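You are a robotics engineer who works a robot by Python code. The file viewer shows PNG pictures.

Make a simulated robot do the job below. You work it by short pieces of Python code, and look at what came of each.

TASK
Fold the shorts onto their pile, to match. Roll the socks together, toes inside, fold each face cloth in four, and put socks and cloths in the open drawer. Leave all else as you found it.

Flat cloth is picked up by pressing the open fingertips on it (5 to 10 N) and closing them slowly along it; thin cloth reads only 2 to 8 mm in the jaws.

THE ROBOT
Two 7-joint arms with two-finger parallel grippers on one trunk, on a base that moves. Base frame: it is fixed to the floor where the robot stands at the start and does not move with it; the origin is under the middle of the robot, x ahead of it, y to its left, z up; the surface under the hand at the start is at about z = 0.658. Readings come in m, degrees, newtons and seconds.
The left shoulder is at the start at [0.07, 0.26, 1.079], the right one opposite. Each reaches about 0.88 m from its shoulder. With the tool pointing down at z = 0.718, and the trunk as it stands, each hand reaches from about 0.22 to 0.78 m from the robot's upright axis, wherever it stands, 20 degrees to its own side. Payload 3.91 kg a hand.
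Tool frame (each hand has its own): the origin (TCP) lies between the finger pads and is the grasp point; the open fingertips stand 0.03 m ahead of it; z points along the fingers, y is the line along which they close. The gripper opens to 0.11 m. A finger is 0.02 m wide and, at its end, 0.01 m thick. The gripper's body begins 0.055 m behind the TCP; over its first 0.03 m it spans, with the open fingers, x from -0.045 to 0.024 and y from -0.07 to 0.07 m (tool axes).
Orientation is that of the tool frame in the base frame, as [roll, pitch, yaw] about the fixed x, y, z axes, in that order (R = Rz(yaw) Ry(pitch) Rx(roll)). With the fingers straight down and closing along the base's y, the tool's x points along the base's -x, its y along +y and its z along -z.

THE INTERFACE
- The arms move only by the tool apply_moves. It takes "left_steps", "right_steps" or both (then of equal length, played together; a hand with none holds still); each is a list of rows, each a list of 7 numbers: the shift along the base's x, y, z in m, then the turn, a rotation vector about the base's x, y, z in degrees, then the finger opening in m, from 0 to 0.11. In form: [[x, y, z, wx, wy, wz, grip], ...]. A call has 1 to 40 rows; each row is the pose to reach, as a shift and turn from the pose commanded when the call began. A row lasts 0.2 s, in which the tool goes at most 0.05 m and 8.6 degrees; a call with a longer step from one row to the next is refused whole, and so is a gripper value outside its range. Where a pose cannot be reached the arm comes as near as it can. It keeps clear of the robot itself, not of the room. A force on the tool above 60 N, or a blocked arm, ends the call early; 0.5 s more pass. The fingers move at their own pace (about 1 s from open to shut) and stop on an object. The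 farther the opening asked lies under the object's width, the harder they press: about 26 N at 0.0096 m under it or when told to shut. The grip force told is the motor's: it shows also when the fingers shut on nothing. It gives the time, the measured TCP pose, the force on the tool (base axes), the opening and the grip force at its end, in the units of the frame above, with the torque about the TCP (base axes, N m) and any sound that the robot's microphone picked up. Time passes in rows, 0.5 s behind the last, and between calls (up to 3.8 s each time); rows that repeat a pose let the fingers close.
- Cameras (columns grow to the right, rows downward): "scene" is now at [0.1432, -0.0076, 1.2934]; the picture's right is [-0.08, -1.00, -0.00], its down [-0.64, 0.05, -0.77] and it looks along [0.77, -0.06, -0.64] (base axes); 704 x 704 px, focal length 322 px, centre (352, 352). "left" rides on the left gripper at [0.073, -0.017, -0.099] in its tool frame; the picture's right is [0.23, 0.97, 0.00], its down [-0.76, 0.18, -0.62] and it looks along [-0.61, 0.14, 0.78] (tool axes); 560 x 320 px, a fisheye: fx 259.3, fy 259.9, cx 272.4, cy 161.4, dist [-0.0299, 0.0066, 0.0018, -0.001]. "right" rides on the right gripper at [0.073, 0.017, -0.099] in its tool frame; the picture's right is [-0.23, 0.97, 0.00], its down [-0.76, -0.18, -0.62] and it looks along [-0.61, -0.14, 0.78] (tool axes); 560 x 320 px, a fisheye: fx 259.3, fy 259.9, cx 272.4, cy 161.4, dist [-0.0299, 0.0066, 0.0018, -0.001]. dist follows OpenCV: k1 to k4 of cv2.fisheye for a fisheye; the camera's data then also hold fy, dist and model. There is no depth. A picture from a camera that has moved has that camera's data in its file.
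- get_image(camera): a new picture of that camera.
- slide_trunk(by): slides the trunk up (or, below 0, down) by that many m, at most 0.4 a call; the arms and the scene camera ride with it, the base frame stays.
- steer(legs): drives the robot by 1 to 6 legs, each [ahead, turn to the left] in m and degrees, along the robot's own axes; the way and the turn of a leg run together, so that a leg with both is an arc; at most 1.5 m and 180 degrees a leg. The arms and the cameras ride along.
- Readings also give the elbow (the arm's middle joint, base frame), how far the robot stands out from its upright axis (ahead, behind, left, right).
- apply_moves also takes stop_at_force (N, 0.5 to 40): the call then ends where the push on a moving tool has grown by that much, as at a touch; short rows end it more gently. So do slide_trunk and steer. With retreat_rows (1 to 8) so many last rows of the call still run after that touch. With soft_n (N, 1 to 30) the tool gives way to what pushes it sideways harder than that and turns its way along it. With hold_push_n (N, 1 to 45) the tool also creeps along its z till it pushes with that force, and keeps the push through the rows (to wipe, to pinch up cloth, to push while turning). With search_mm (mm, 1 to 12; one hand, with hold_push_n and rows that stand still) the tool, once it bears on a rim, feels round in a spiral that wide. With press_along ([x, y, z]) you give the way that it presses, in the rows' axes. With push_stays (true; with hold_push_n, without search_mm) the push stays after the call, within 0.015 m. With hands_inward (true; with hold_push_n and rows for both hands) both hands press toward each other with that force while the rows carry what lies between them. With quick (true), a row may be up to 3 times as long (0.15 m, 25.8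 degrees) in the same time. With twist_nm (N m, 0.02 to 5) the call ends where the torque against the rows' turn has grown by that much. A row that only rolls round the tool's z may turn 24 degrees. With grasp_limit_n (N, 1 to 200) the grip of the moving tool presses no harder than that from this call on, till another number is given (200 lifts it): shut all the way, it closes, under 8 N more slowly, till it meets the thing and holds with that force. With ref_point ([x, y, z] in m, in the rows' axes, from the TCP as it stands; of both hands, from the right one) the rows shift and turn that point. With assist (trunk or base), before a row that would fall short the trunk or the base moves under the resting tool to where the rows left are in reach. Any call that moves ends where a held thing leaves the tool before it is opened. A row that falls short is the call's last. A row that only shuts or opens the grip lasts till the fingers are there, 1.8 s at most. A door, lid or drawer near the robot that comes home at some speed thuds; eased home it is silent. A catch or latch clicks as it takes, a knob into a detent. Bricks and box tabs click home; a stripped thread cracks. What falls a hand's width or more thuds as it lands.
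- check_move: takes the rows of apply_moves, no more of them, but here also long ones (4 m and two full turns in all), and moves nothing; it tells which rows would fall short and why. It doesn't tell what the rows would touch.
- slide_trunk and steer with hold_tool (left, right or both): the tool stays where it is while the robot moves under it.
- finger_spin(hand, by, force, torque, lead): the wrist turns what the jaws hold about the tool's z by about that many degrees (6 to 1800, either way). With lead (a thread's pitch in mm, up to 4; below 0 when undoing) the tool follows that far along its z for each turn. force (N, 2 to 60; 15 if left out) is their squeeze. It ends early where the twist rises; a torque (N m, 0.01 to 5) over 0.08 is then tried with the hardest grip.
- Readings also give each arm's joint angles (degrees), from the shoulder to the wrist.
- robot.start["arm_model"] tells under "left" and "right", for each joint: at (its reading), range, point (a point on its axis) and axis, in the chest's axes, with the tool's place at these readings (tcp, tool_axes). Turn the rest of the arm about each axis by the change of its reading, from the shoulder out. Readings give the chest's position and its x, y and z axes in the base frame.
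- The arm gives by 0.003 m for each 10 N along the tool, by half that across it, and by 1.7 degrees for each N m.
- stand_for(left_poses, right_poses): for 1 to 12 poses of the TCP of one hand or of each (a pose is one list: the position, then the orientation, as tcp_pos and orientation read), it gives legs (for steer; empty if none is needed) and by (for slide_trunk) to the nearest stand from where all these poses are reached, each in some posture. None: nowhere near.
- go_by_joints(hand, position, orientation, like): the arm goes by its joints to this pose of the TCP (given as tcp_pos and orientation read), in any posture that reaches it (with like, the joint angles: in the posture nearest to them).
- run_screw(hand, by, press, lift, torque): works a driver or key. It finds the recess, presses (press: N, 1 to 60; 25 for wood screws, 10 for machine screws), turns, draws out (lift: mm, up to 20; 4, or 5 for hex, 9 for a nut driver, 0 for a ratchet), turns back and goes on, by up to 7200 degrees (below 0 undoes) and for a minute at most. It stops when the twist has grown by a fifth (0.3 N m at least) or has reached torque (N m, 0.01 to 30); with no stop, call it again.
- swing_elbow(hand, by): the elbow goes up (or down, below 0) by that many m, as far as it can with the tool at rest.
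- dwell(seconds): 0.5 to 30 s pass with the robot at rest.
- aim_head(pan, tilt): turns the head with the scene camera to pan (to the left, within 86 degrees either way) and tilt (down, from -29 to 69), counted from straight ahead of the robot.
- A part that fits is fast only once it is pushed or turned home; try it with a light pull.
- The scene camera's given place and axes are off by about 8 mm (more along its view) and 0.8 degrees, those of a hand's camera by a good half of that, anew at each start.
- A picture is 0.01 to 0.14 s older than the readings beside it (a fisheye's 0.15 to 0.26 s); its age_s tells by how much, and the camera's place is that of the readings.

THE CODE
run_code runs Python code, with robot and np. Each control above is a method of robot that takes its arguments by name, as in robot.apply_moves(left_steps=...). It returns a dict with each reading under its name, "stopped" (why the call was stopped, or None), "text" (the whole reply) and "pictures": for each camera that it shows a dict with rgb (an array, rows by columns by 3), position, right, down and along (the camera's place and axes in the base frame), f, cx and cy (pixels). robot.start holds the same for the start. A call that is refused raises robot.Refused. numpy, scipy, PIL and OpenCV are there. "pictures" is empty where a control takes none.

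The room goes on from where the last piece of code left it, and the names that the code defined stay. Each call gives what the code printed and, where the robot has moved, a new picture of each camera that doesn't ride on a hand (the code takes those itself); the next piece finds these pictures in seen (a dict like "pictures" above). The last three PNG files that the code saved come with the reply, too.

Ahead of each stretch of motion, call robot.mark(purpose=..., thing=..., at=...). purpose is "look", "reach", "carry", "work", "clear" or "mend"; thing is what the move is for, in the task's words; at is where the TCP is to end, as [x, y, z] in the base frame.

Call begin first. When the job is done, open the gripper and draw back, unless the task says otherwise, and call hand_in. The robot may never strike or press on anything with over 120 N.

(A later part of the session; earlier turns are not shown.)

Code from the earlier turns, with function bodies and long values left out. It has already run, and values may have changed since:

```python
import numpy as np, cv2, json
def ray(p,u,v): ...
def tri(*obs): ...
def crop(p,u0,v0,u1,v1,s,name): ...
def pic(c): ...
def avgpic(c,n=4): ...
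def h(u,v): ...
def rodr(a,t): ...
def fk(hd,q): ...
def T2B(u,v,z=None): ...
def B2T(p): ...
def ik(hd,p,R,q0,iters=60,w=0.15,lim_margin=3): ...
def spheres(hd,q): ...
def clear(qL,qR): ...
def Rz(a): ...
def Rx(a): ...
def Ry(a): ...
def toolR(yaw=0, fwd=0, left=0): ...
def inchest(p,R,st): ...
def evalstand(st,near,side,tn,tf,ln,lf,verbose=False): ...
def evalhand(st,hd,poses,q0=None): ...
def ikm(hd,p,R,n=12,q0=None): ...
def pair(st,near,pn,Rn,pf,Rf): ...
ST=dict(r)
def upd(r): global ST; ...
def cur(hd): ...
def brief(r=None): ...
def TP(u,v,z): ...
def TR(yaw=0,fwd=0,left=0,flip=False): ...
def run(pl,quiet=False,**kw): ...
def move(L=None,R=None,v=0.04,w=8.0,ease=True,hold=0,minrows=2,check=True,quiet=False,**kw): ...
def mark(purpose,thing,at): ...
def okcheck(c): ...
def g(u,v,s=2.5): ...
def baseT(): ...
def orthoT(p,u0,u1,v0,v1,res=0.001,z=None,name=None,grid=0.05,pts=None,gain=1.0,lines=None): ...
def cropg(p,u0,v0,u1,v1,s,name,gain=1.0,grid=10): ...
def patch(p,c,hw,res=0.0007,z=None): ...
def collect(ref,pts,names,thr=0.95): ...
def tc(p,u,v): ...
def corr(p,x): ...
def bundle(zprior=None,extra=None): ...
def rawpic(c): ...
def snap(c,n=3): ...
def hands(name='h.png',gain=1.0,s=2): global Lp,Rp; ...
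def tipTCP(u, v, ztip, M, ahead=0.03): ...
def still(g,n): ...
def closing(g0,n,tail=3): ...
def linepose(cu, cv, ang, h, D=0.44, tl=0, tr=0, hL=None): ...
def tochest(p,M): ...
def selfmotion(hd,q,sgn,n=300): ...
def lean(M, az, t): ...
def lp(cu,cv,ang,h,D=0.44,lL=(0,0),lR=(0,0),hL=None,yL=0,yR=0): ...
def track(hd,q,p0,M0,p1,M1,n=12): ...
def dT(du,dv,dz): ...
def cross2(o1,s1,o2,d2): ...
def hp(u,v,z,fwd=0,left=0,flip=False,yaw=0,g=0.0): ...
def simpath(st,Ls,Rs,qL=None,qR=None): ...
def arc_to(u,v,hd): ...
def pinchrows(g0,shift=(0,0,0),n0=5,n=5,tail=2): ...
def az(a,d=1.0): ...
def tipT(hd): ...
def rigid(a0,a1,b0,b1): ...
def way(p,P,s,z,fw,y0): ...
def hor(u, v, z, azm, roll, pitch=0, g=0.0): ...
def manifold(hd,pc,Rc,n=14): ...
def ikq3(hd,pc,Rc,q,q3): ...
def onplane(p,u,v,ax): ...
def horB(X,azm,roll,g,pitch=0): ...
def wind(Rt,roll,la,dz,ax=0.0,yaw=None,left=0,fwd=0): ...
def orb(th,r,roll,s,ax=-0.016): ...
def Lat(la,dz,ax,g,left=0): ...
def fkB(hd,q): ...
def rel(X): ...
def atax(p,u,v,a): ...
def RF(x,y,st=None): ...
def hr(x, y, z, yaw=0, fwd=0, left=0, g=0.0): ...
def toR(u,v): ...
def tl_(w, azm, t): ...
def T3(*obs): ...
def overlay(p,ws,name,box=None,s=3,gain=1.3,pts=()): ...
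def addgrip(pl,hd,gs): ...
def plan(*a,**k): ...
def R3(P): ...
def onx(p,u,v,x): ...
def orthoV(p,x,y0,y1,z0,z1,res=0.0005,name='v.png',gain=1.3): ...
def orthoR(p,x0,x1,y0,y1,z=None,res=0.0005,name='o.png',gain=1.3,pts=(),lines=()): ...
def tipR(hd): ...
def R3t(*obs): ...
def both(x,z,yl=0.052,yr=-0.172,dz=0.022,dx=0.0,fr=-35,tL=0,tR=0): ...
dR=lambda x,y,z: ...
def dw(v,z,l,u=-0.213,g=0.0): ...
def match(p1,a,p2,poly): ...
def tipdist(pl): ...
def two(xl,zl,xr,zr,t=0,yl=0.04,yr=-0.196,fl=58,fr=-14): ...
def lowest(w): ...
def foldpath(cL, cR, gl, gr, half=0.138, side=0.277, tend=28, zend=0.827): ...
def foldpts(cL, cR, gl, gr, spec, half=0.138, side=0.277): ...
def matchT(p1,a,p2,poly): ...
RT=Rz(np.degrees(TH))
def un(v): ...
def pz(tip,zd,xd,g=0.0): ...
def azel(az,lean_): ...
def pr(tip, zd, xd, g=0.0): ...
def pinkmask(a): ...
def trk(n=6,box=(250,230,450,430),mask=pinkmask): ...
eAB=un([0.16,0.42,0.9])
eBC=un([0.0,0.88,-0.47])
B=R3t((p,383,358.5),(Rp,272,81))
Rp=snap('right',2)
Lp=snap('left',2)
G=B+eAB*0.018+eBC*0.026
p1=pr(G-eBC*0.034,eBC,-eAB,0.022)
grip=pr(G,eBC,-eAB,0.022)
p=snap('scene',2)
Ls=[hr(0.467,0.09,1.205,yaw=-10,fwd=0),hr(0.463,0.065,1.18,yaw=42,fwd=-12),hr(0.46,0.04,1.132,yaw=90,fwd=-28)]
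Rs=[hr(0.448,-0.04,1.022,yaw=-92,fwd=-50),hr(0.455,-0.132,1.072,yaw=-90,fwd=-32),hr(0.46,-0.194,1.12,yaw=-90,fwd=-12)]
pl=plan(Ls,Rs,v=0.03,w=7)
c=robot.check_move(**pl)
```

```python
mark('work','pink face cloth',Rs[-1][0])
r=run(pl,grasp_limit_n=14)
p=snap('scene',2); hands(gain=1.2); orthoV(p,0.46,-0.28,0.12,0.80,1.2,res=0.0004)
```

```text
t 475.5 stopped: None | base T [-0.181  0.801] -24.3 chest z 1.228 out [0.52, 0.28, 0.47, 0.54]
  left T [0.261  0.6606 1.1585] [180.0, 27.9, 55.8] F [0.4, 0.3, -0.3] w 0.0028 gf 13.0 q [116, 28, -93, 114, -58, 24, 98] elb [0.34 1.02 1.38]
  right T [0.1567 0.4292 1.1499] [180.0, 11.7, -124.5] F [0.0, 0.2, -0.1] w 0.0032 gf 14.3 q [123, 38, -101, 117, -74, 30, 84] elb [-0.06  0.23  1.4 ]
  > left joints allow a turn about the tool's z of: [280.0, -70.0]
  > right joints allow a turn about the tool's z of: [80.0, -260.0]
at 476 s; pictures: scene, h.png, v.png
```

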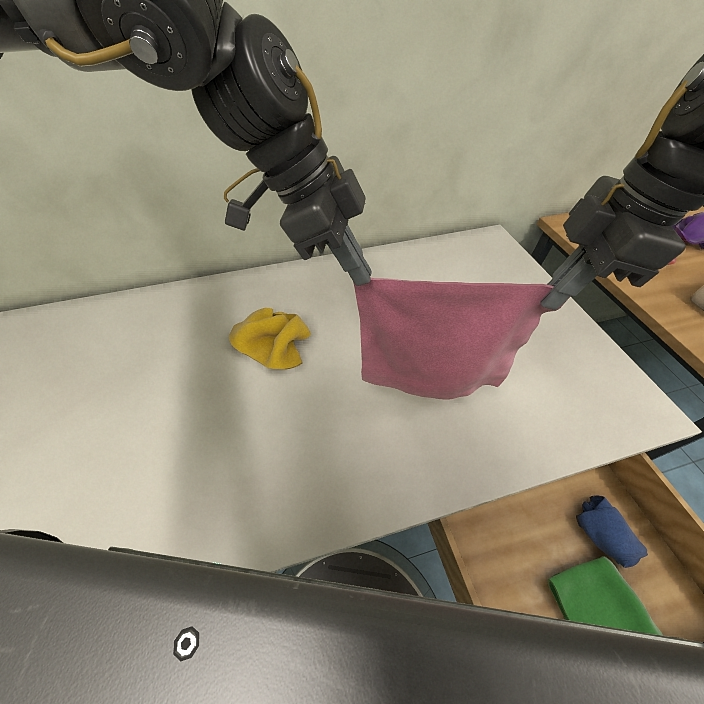

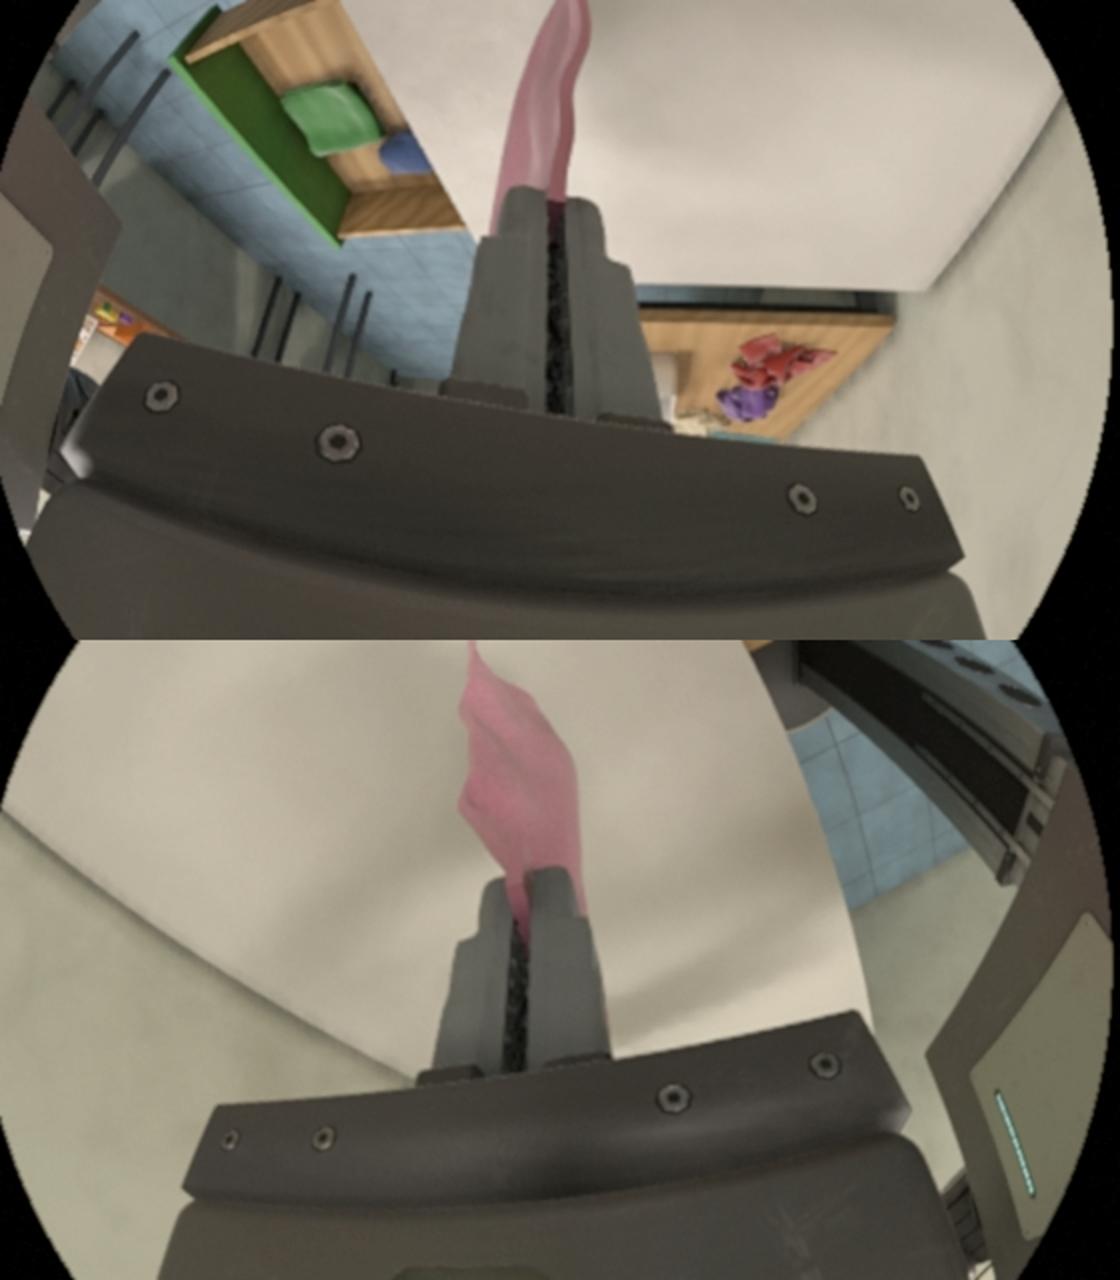

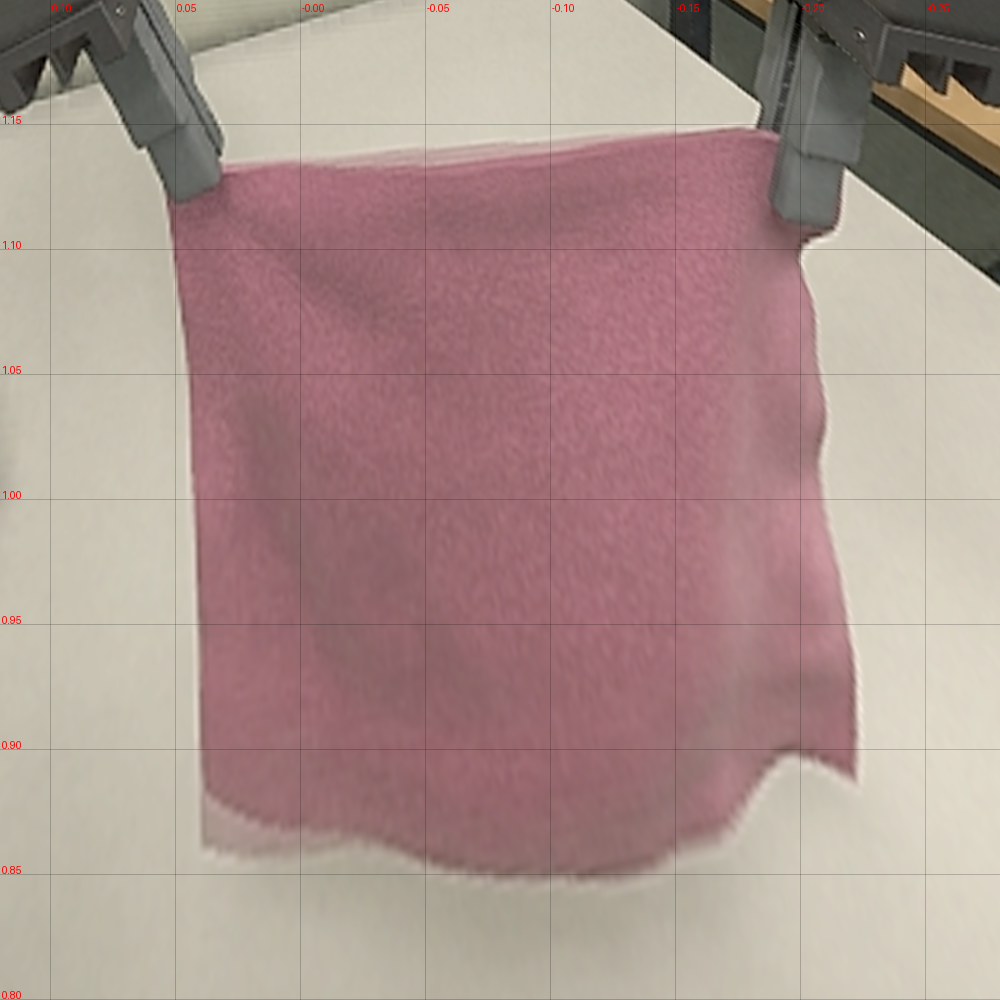

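```python
p=snap('scene',3); hands(gain=1.2,name='x.png'); orthoV(p,0.46,-0.28,0.12,0.80,1.2,res=0.0004)
cropg(Lp,240,60,330,150,9,'c.png',gain=1.6); cropg(p,335,250,395,310,14,'c2.png',gain=1.4)
for hd in('left','right'):
    pp,M=cur(hd); print(hd,tipR(hd))
```

```text
left [0.4602 0.0397 1.132 ]
right [ 0.4604 -0.194   1.1205]
at 479 s; pictures: v.png, c.png, c2.png
```

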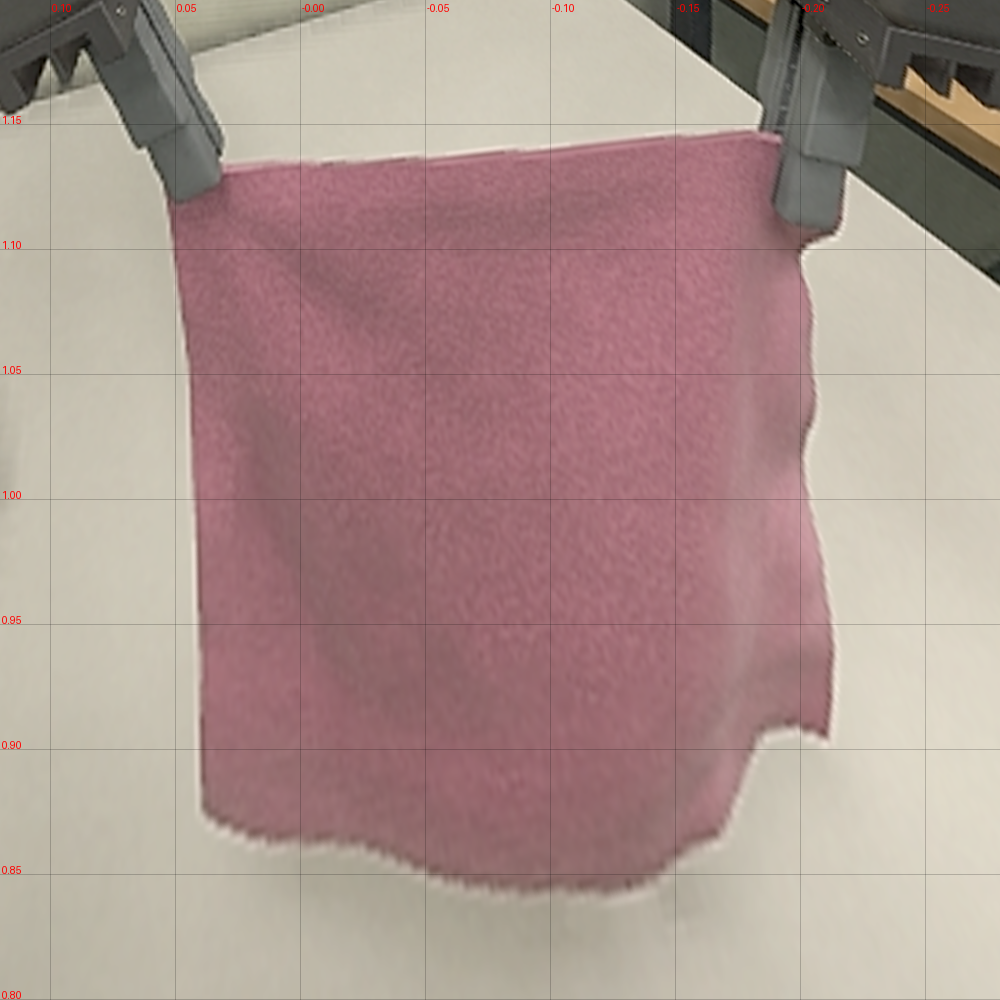

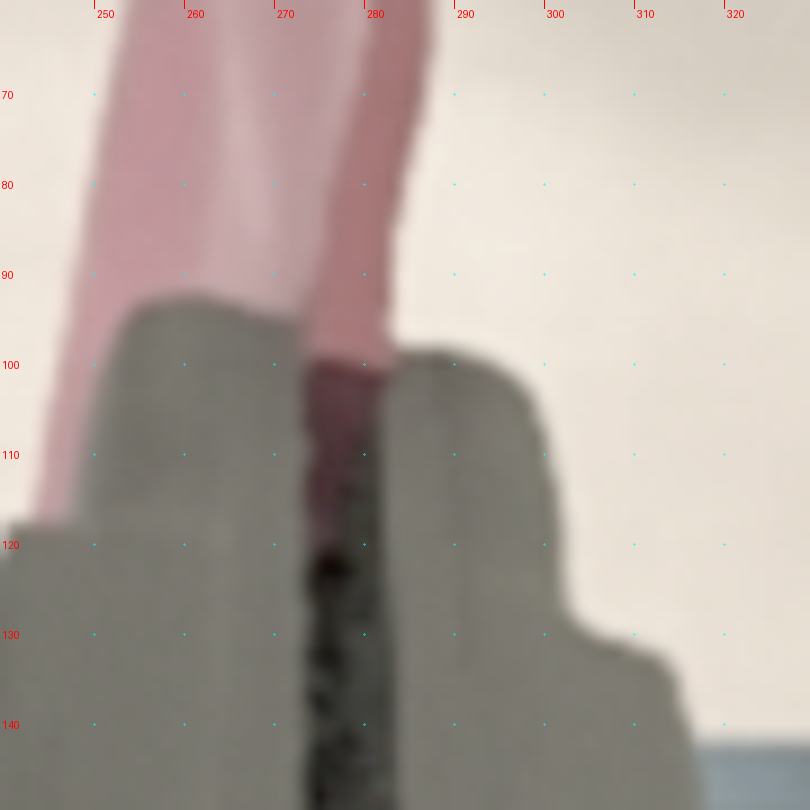

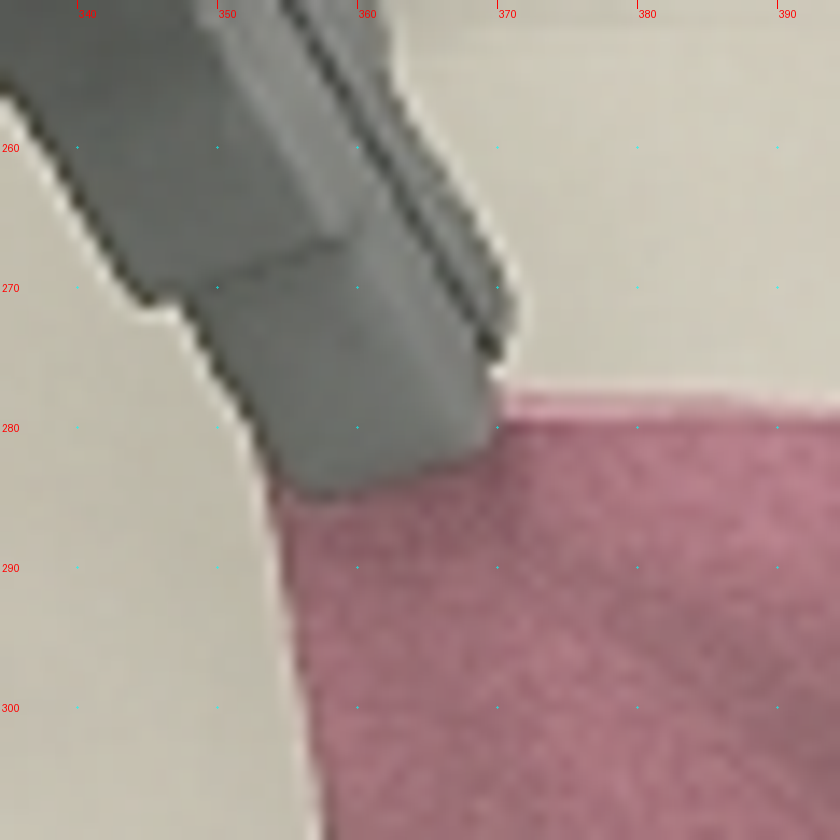

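```python
def twp(x,ztop,t=0,yl=0.04,yr=-0.200,fl=-28,fr=2,al=0.003,ar=0.021):
    # x,ztop: place of the top edge; t: roll (fingertips toward +x for t>0)
    c,s=np.cos(np.radians(t)),np.sin(np.radians(t))
    return hr(x+al*s,yl,ztop-al*c,yaw=90,fwd=fl,left=-t),hr(x+ar*s,yr,ztop-ar*c,yaw=-90,fwd=fr,left=t)
l,rr=twp(0.455,1.098)
for w_ in twp(0.455,1.098,10): print((Rz(-baseT()[2])@RT.T@w_[1])[:,2].round(2))
r=move(L=[l],R=[rr],v=0.012,w=3)
p=snap('scene',2); orthoV(p,0.455,-0.28,0.12,0.78,1.16,res=0.0004); hands(gain=1.2)
```

```text
[ 0.15 -0.47 -0.87]
[ 0.17 -0.03 -0.98]
t 480.5 stopped: None | base T [-0.181  0.801] -24.3 chest z 1.2273 out [0.51, 0.28, 0.48, 0.48]
  left T [0.2561 0.6639 1.1215] [-179.9, 27.8, 55.7] F [0.4, 0.0, -0.3] w 0.0028 gf 13.7 q [112, 28, -95, 117, -57, 18, 98] elb [0.34 1.02 1.36]
  right T [0.1518 0.433  1.1069] [-179.9, -1.9, -124.2] F [0.3, 0.2, -0.2] w 0.0032 gf 13.7 q [129, 27, -116, 120, -69, 26, 90] elb [-0.02  0.29  1.44]
  > left joints allow a turn about the tool's z of: [270.0, -70.0]
  > right joints allow a turn about the tool's z of: [80.0, -260.0]
at 481 s; pictures: scene, v.png, h.png
```

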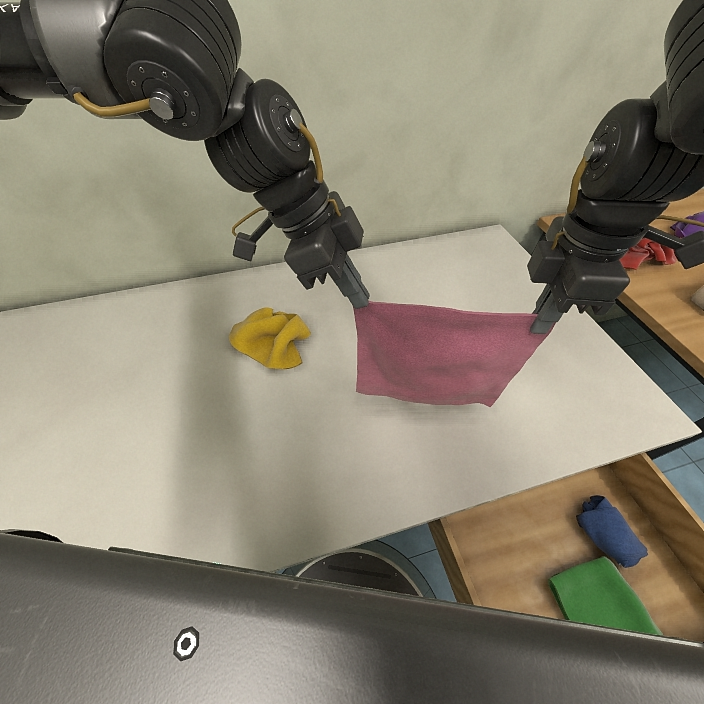

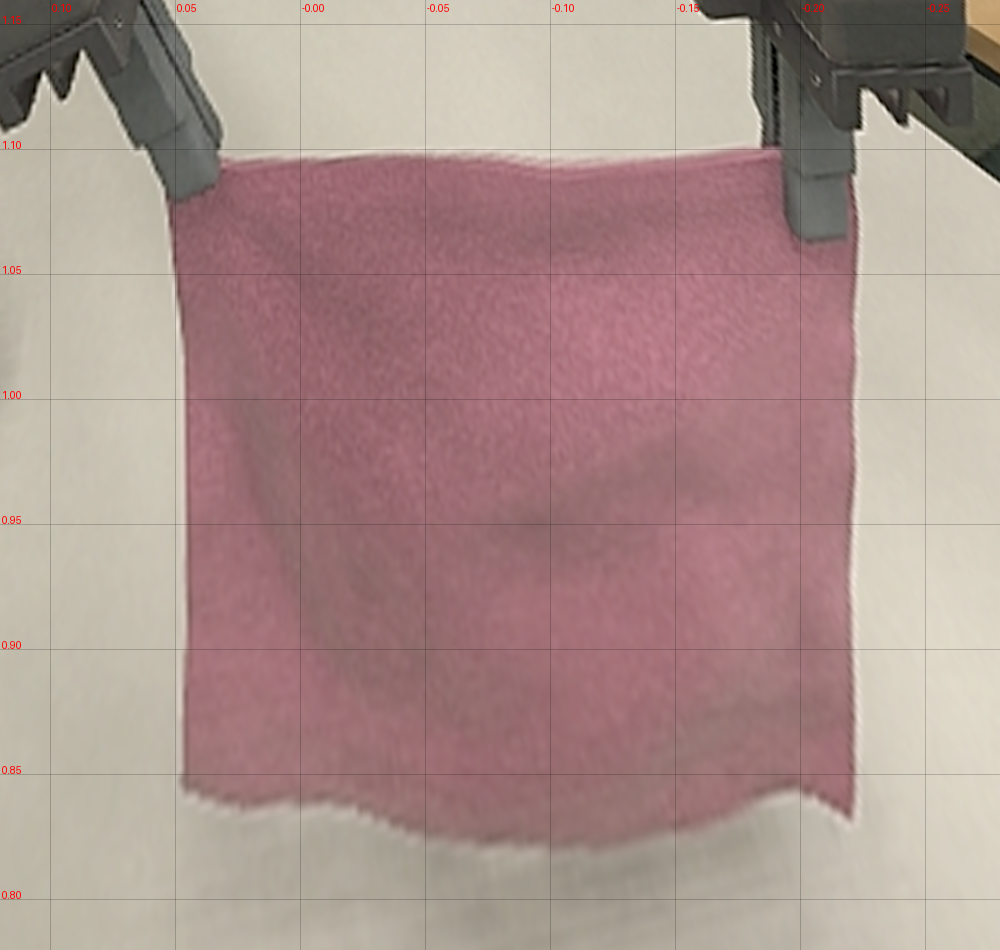

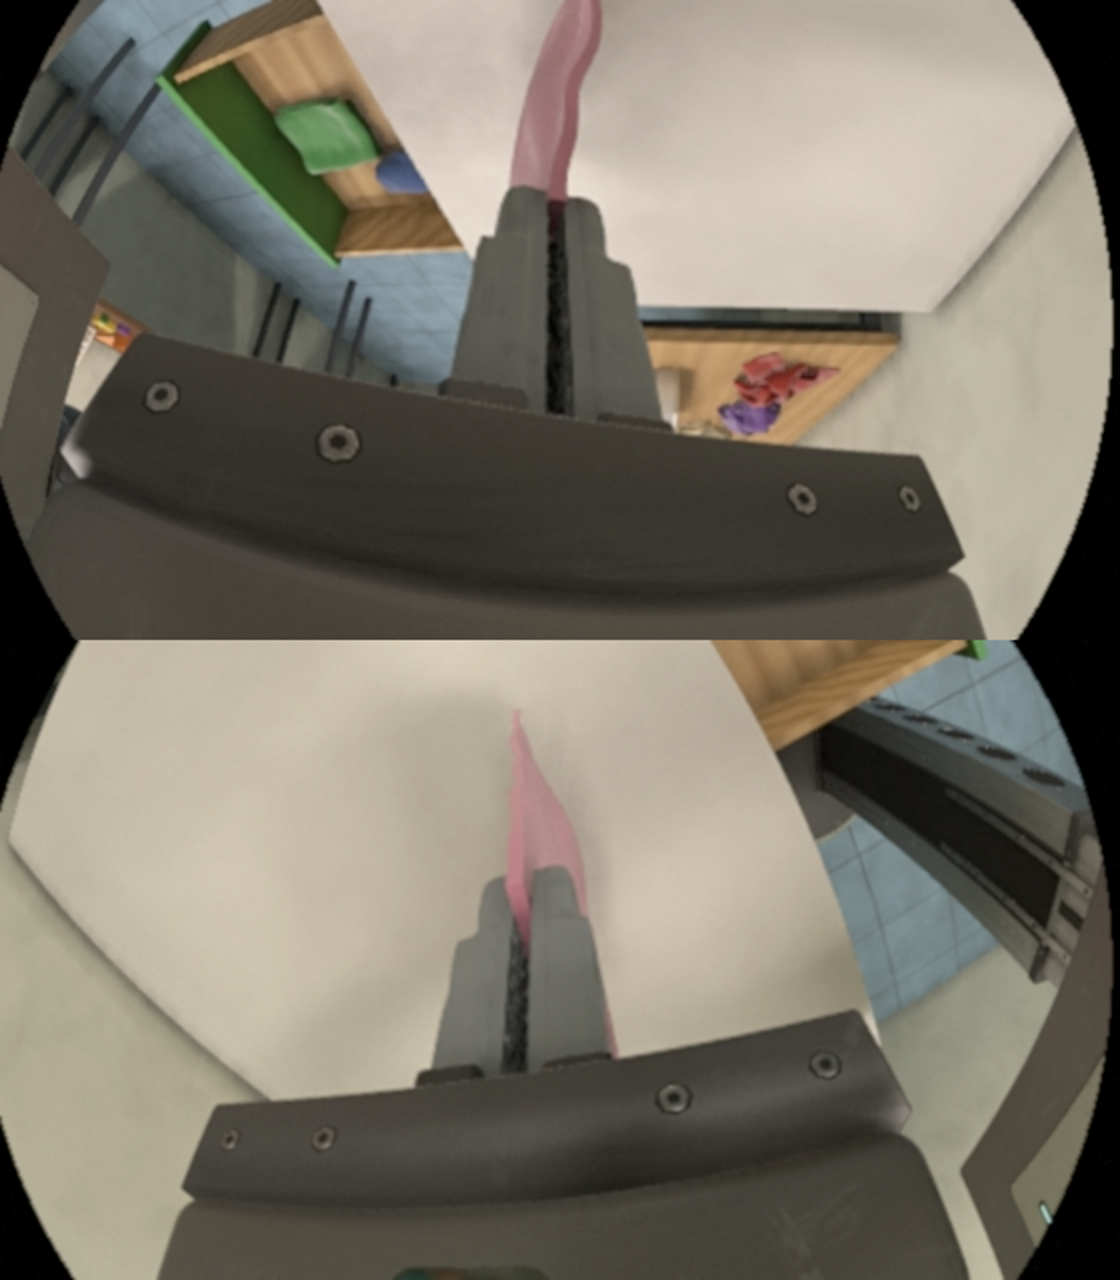

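```python
W=[twp(x,z,t) for x,z,t in [(0.487,1.073,-2),(0.54,1.04,-3),(0.595,0.995,-3),(0.632,0.955,0)]]
mark('work','pink face cloth',W[-1][1][0])
r=move(L=[a for a,b in W],R=[b for a,b in W],v=0.022)
p=snap('scene',3); orthoR(p,0.38,0.72,-0.28,0.12,z=0.803,res=0.0004); hands(gain=1.2)
```

```text
t 483.9 stopped: None | base T [-0.181  0.801] -24.3 chest z 1.2269 out [0.69, 0.28, 0.4, 0.4]
  left T [0.4178 0.5899 0.9787] [179.8, 27.8, 55.9] F [0.1, -0.1, -0.2] w 0.0028 gf 13.2 q [98, 14, -111, 71, -48, 27, 66] elb [0.35 0.92 1.27]
  right T [0.3133 0.3591 0.9633] [-179.9, -2.0, -124.1] F [0.2, 0.3, 0.0] w 0.0032 gf 13.9 q [106, 12, -128, 71, -64, 24, 59] elb [0.09 0.33 1.31]
  > left joints allow a turn about the tool's z of: [260.0, -130.0]
  > right joints allow a turn about the tool's z of: [120.0, -240.0]
at 485 s; pictures: scene, o.png, h.png
```

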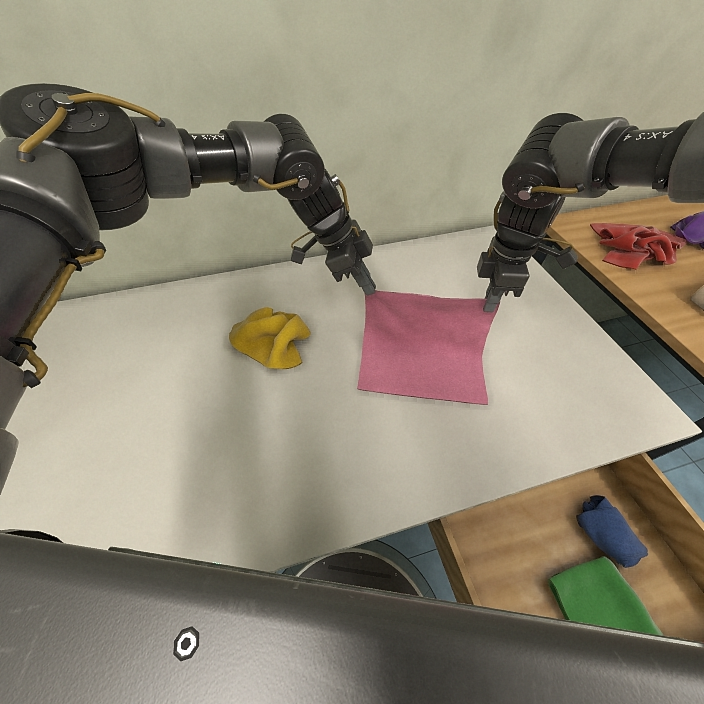

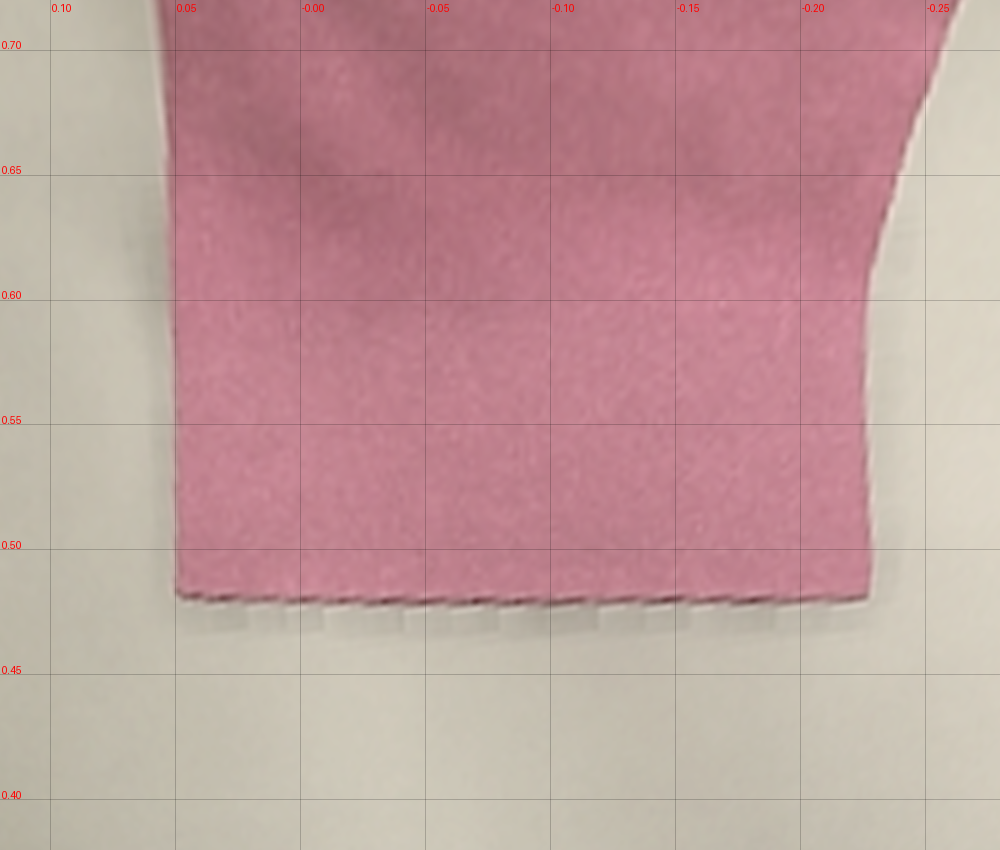

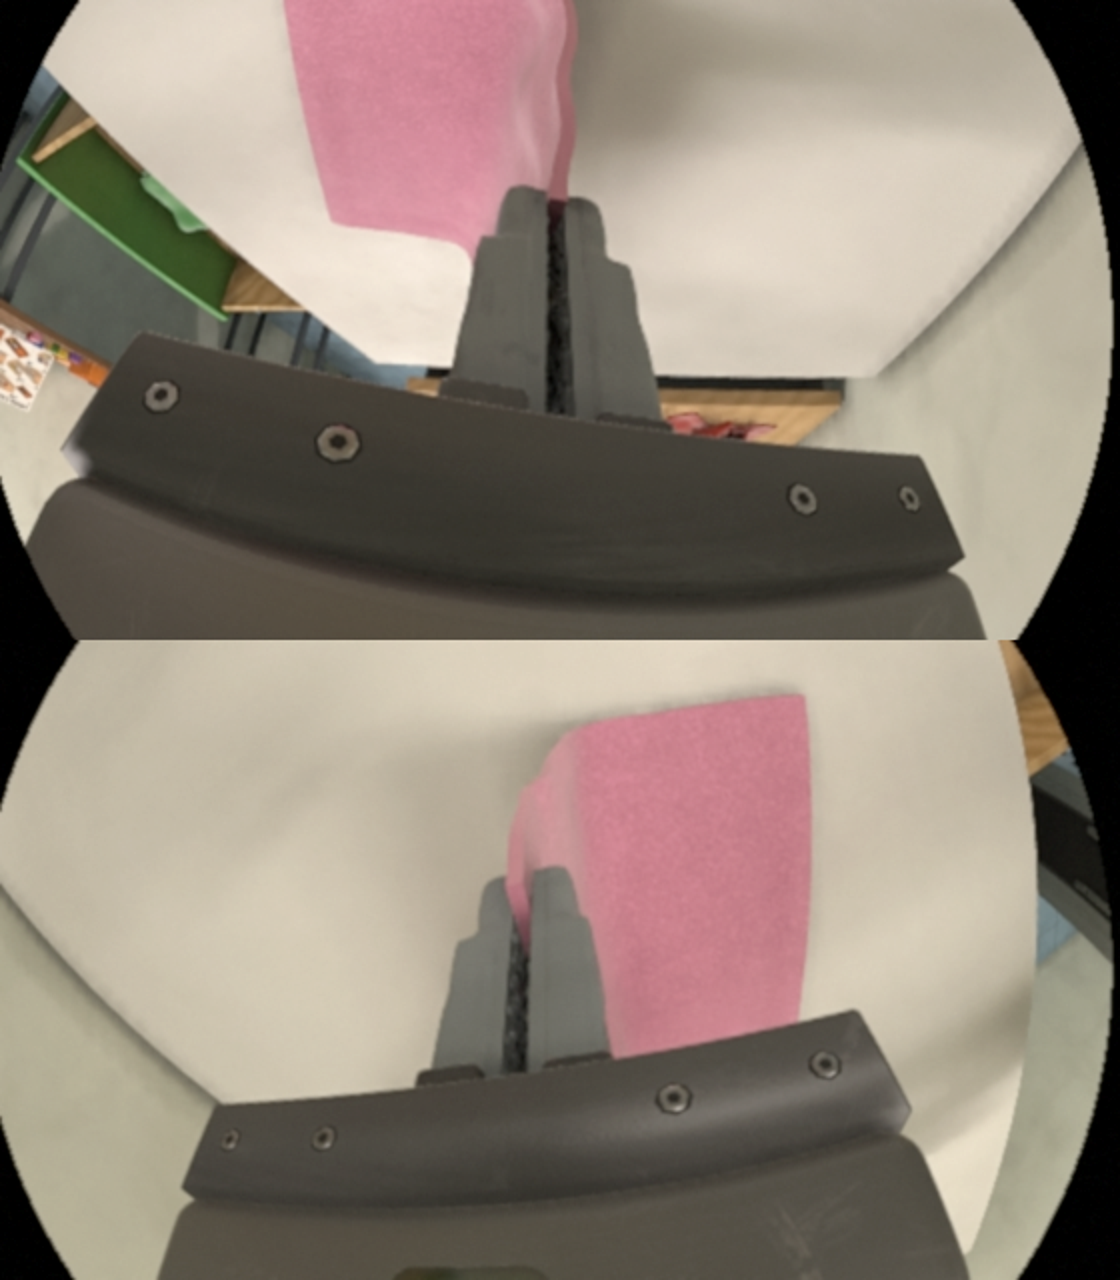

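```python
cL=(0.481,0.049); cR=(0.480,-0.2275)
gl=(0.003,0.012,90,-28,-22); gr=(0.021,0.024,-90,2,0)
spec=[(72,0.90,2),(75,0.77,4),(95,0.72,10),(122,0.74,18),(146,0.76,24)]
Ls,Rs=foldpts(cL,cR,gl,gr,spec)
le,_=foldpts(cL,cR,(0.014,)+gl[1:],gr,[('end',0.824,28)]); _,re=foldpts(cL,cR,gl,(0.032,)+gr[1:],[('end',0.828,28)])
Ls+=le; Rs+=re
for a,b in zip(Ls,Rs): print(R3(a[0]+a[1][:,2]*0.03).round(3),R3(b[0]+b[1][:,2]*0.03).round(3))
print(lowest(Ls[-1]),lowest(Rs[-1]))
pl=plan(Ls,Rs,v=0.018,w=5); print(tipdist(pl)); print(robot.check_move(**pl)['text'])
```

```text
[0.657 0.036 0.924] [ 0.651 -0.204  0.909]
[0.646 0.036 0.909] [ 0.642 -0.204  0.896]
[0.61  0.037 0.906] [ 0.611 -0.204  0.893]
[0.566 0.037 0.893] [ 0.572 -0.204  0.882]
[0.533 0.037 0.866] [ 0.544 -0.204  0.858]
[0.503 0.037 0.824] [ 0.52  -0.204  0.828]
(array([0.409, 0.091, 0.853]), np.float64(0.876)) (array([ 0.418, -0.227,  0.87 ]), np.float64(0.87))
[0.241 0.241 0.241 0.241 0.241 0.241 0.241 0.241 0.241 0.241 0.241 0.241
 0.241 0.241 0.241 0.241]
every row is in reach
at 485 s; pictures: scene
```

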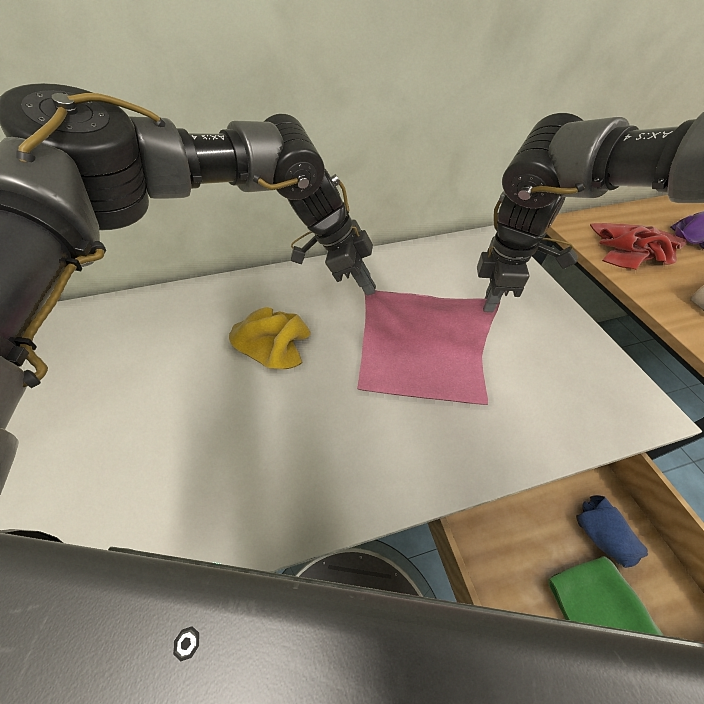

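```python
mark('work','pink face cloth',Rs[-1][0])
r=run(pl)
p=snap('scene',3); orthoR(p,0.38,0.72,-0.28,0.12,z=0.808,res=0.0004); hands(gain=1.2)
```

```text
t 488.9 stopped: None | base T [-0.181  0.801] -24.3 chest z 1.2278 out [0.53, 0.28, 0.44, 0.48]
  left T [0.2858 0.643  0.8489] [150.2, 19.7, 44.6] F [0.1, -0.5, 0.1] w 0.0028 gf 13.4 q [84, 21, -118, 114, -34, -41, 69] elb [0.36 0.96 1.17]
  right T [0.1972 0.4069 0.855 ] [-152.0, -0.1, -124.5] F [0.3, 0.4, 0.2] w 0.0032 gf 13.8 q [92, 26, -125, 118, -57, -41, 87] elb [0.04 0.26 1.22]
  > left joints allow a turn about the tool's z of: [250.0, -110.0]
  > right joints allow a turn about the tool's z of: [90.0, -260.0]
at 489 s; pictures: scene, o.png, h.png
```

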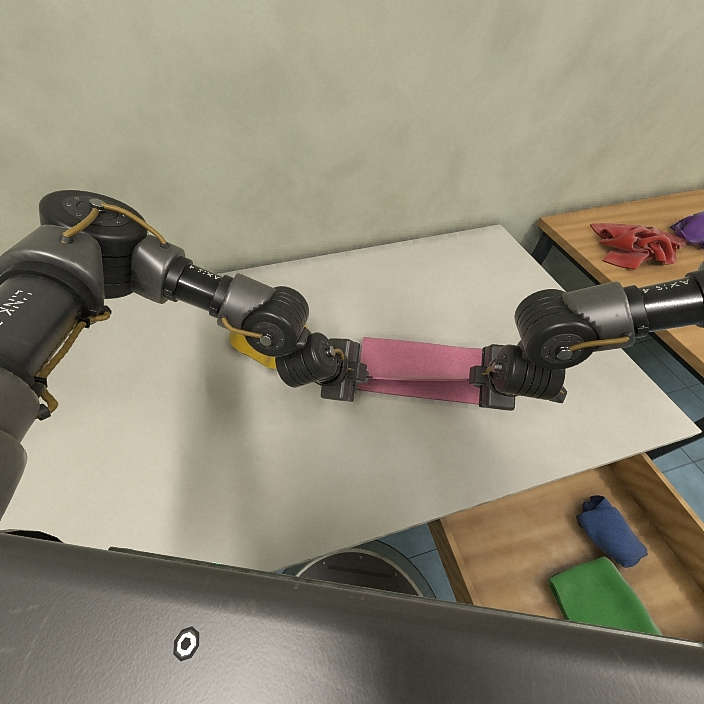

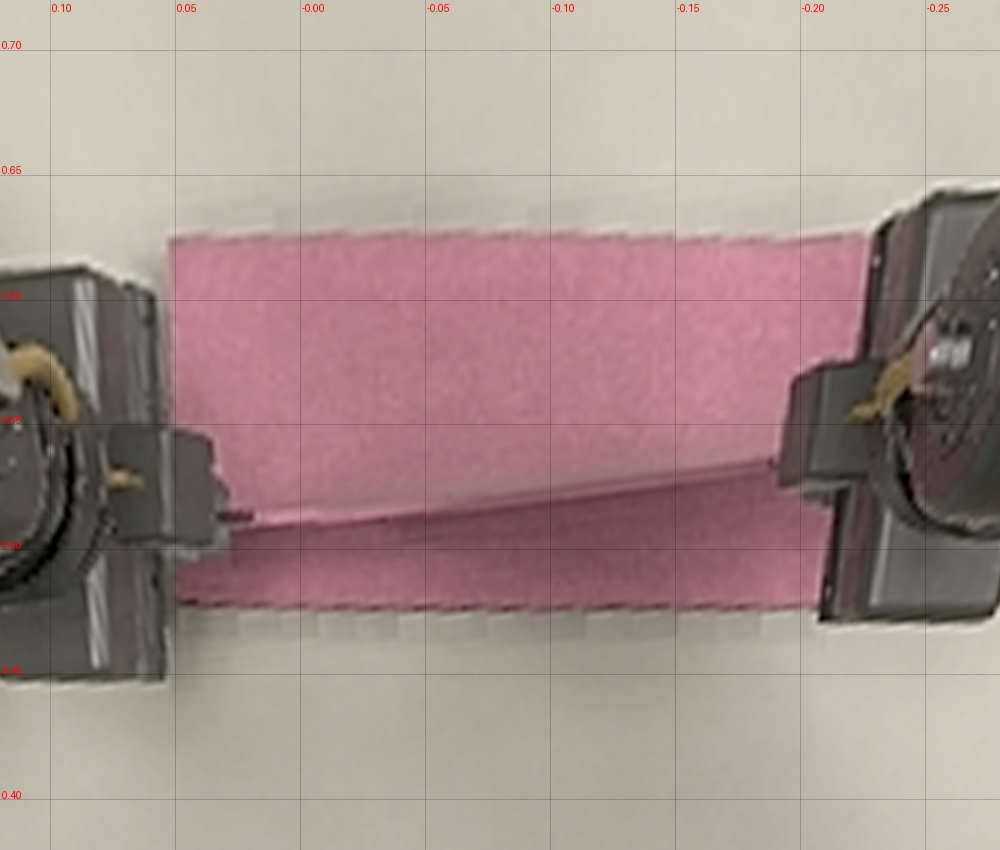

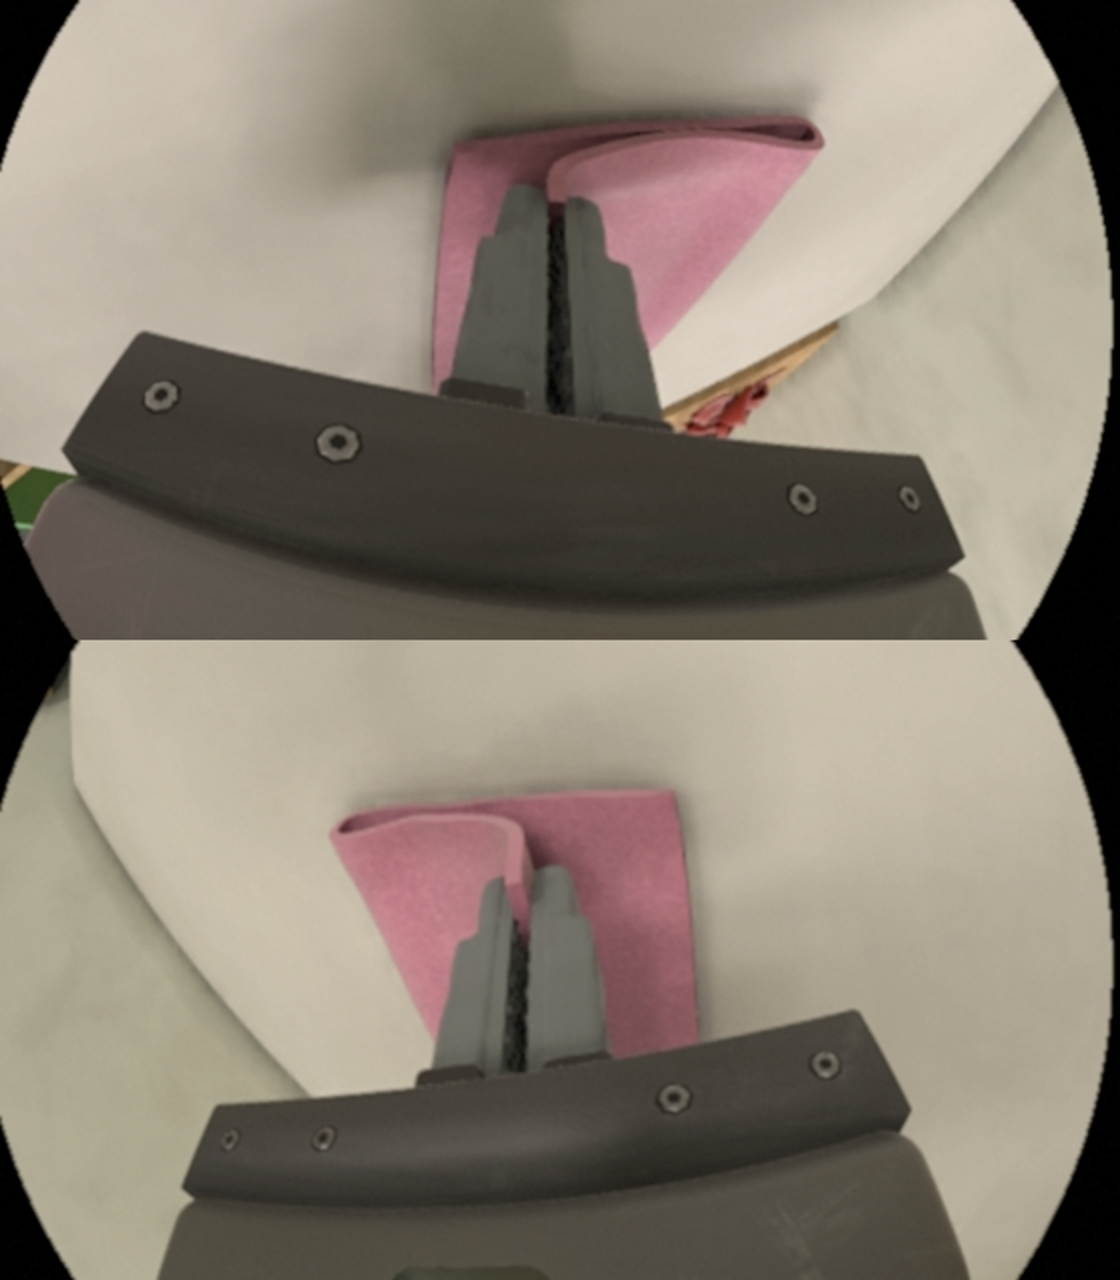

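```python
def shw(w,dx,dy,dz,g): return (w[0]+dR(dx,dy,dz),w[1],g)
l,rr=Ls[-1],Rs[-1]
L_=[shw(l,-0.005,0,-0.001,0.0),shw(l,-0.010,0.002,0.0,0.024),shw(l,-0.022,0.014,0.006,0.028),shw(l,-0.03,0.04,0.045,0.028),hr(0.46,0.13,0.93,yaw=75,fwd=-15,left=-15,g=0.028)]
R_=[shw(rr,-0.005,0,-0.001,0.0),shw(rr,-0.012,-0.002,0.0,0.024),shw(rr,-0.026,-0.014,0.005,0.028),shw(rr,-0.036,-0.035,0.045,0.028),hr(0.50,-0.20,0.92,yaw=-65,fwd=0,left=14,g=0.04)]
mark('clear','pink face cloth',R_[-1][0])
pl=plan(L_[:1],R_[:1],v=0.01,ease=False)
pl=addgrip(pl,'both',[0.024])
r=run(pl,quiet=True)
r=move(L=L_[2:],R=R_[2:],v=0.018,w=6)
p=snap('scene',3); orthoR(p,0.38,0.72,-0.28,0.12,z=0.808,res=0.0004); hands(gain=1.2)
```

```text
t 492.6 stopped: None | base T [-0.181  0.801] -24.3 chest z 1.2284 out [0.54, 0.28, 0.52, 0.52]
  left T [0.2905 0.7416 0.9579] [164.3, 14.6, 37.1] F [0.2, -0.2, -0.3] w 0.0266 gf 0.0 q [104, 32, -117, 126, -49, -12, 72] elb [0.36 1.04 1.3 ]
  right T [0.1855 0.4134 0.9493] [-166.1, -0.1, -99.0] F [-0.1, 0.2, 0.1] w 0.0403 gf 0.2 q [106, 32, -119, 120, -59, -11, 59] elb [0.   0.24 1.3 ]
  > left joints allow a turn about the tool's z of: [240.0, -100.0]
  > right joints allow a turn about the tool's z of: [110.0, -230.0]
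at 493 s; pictures: scene, o.png, h.png
```

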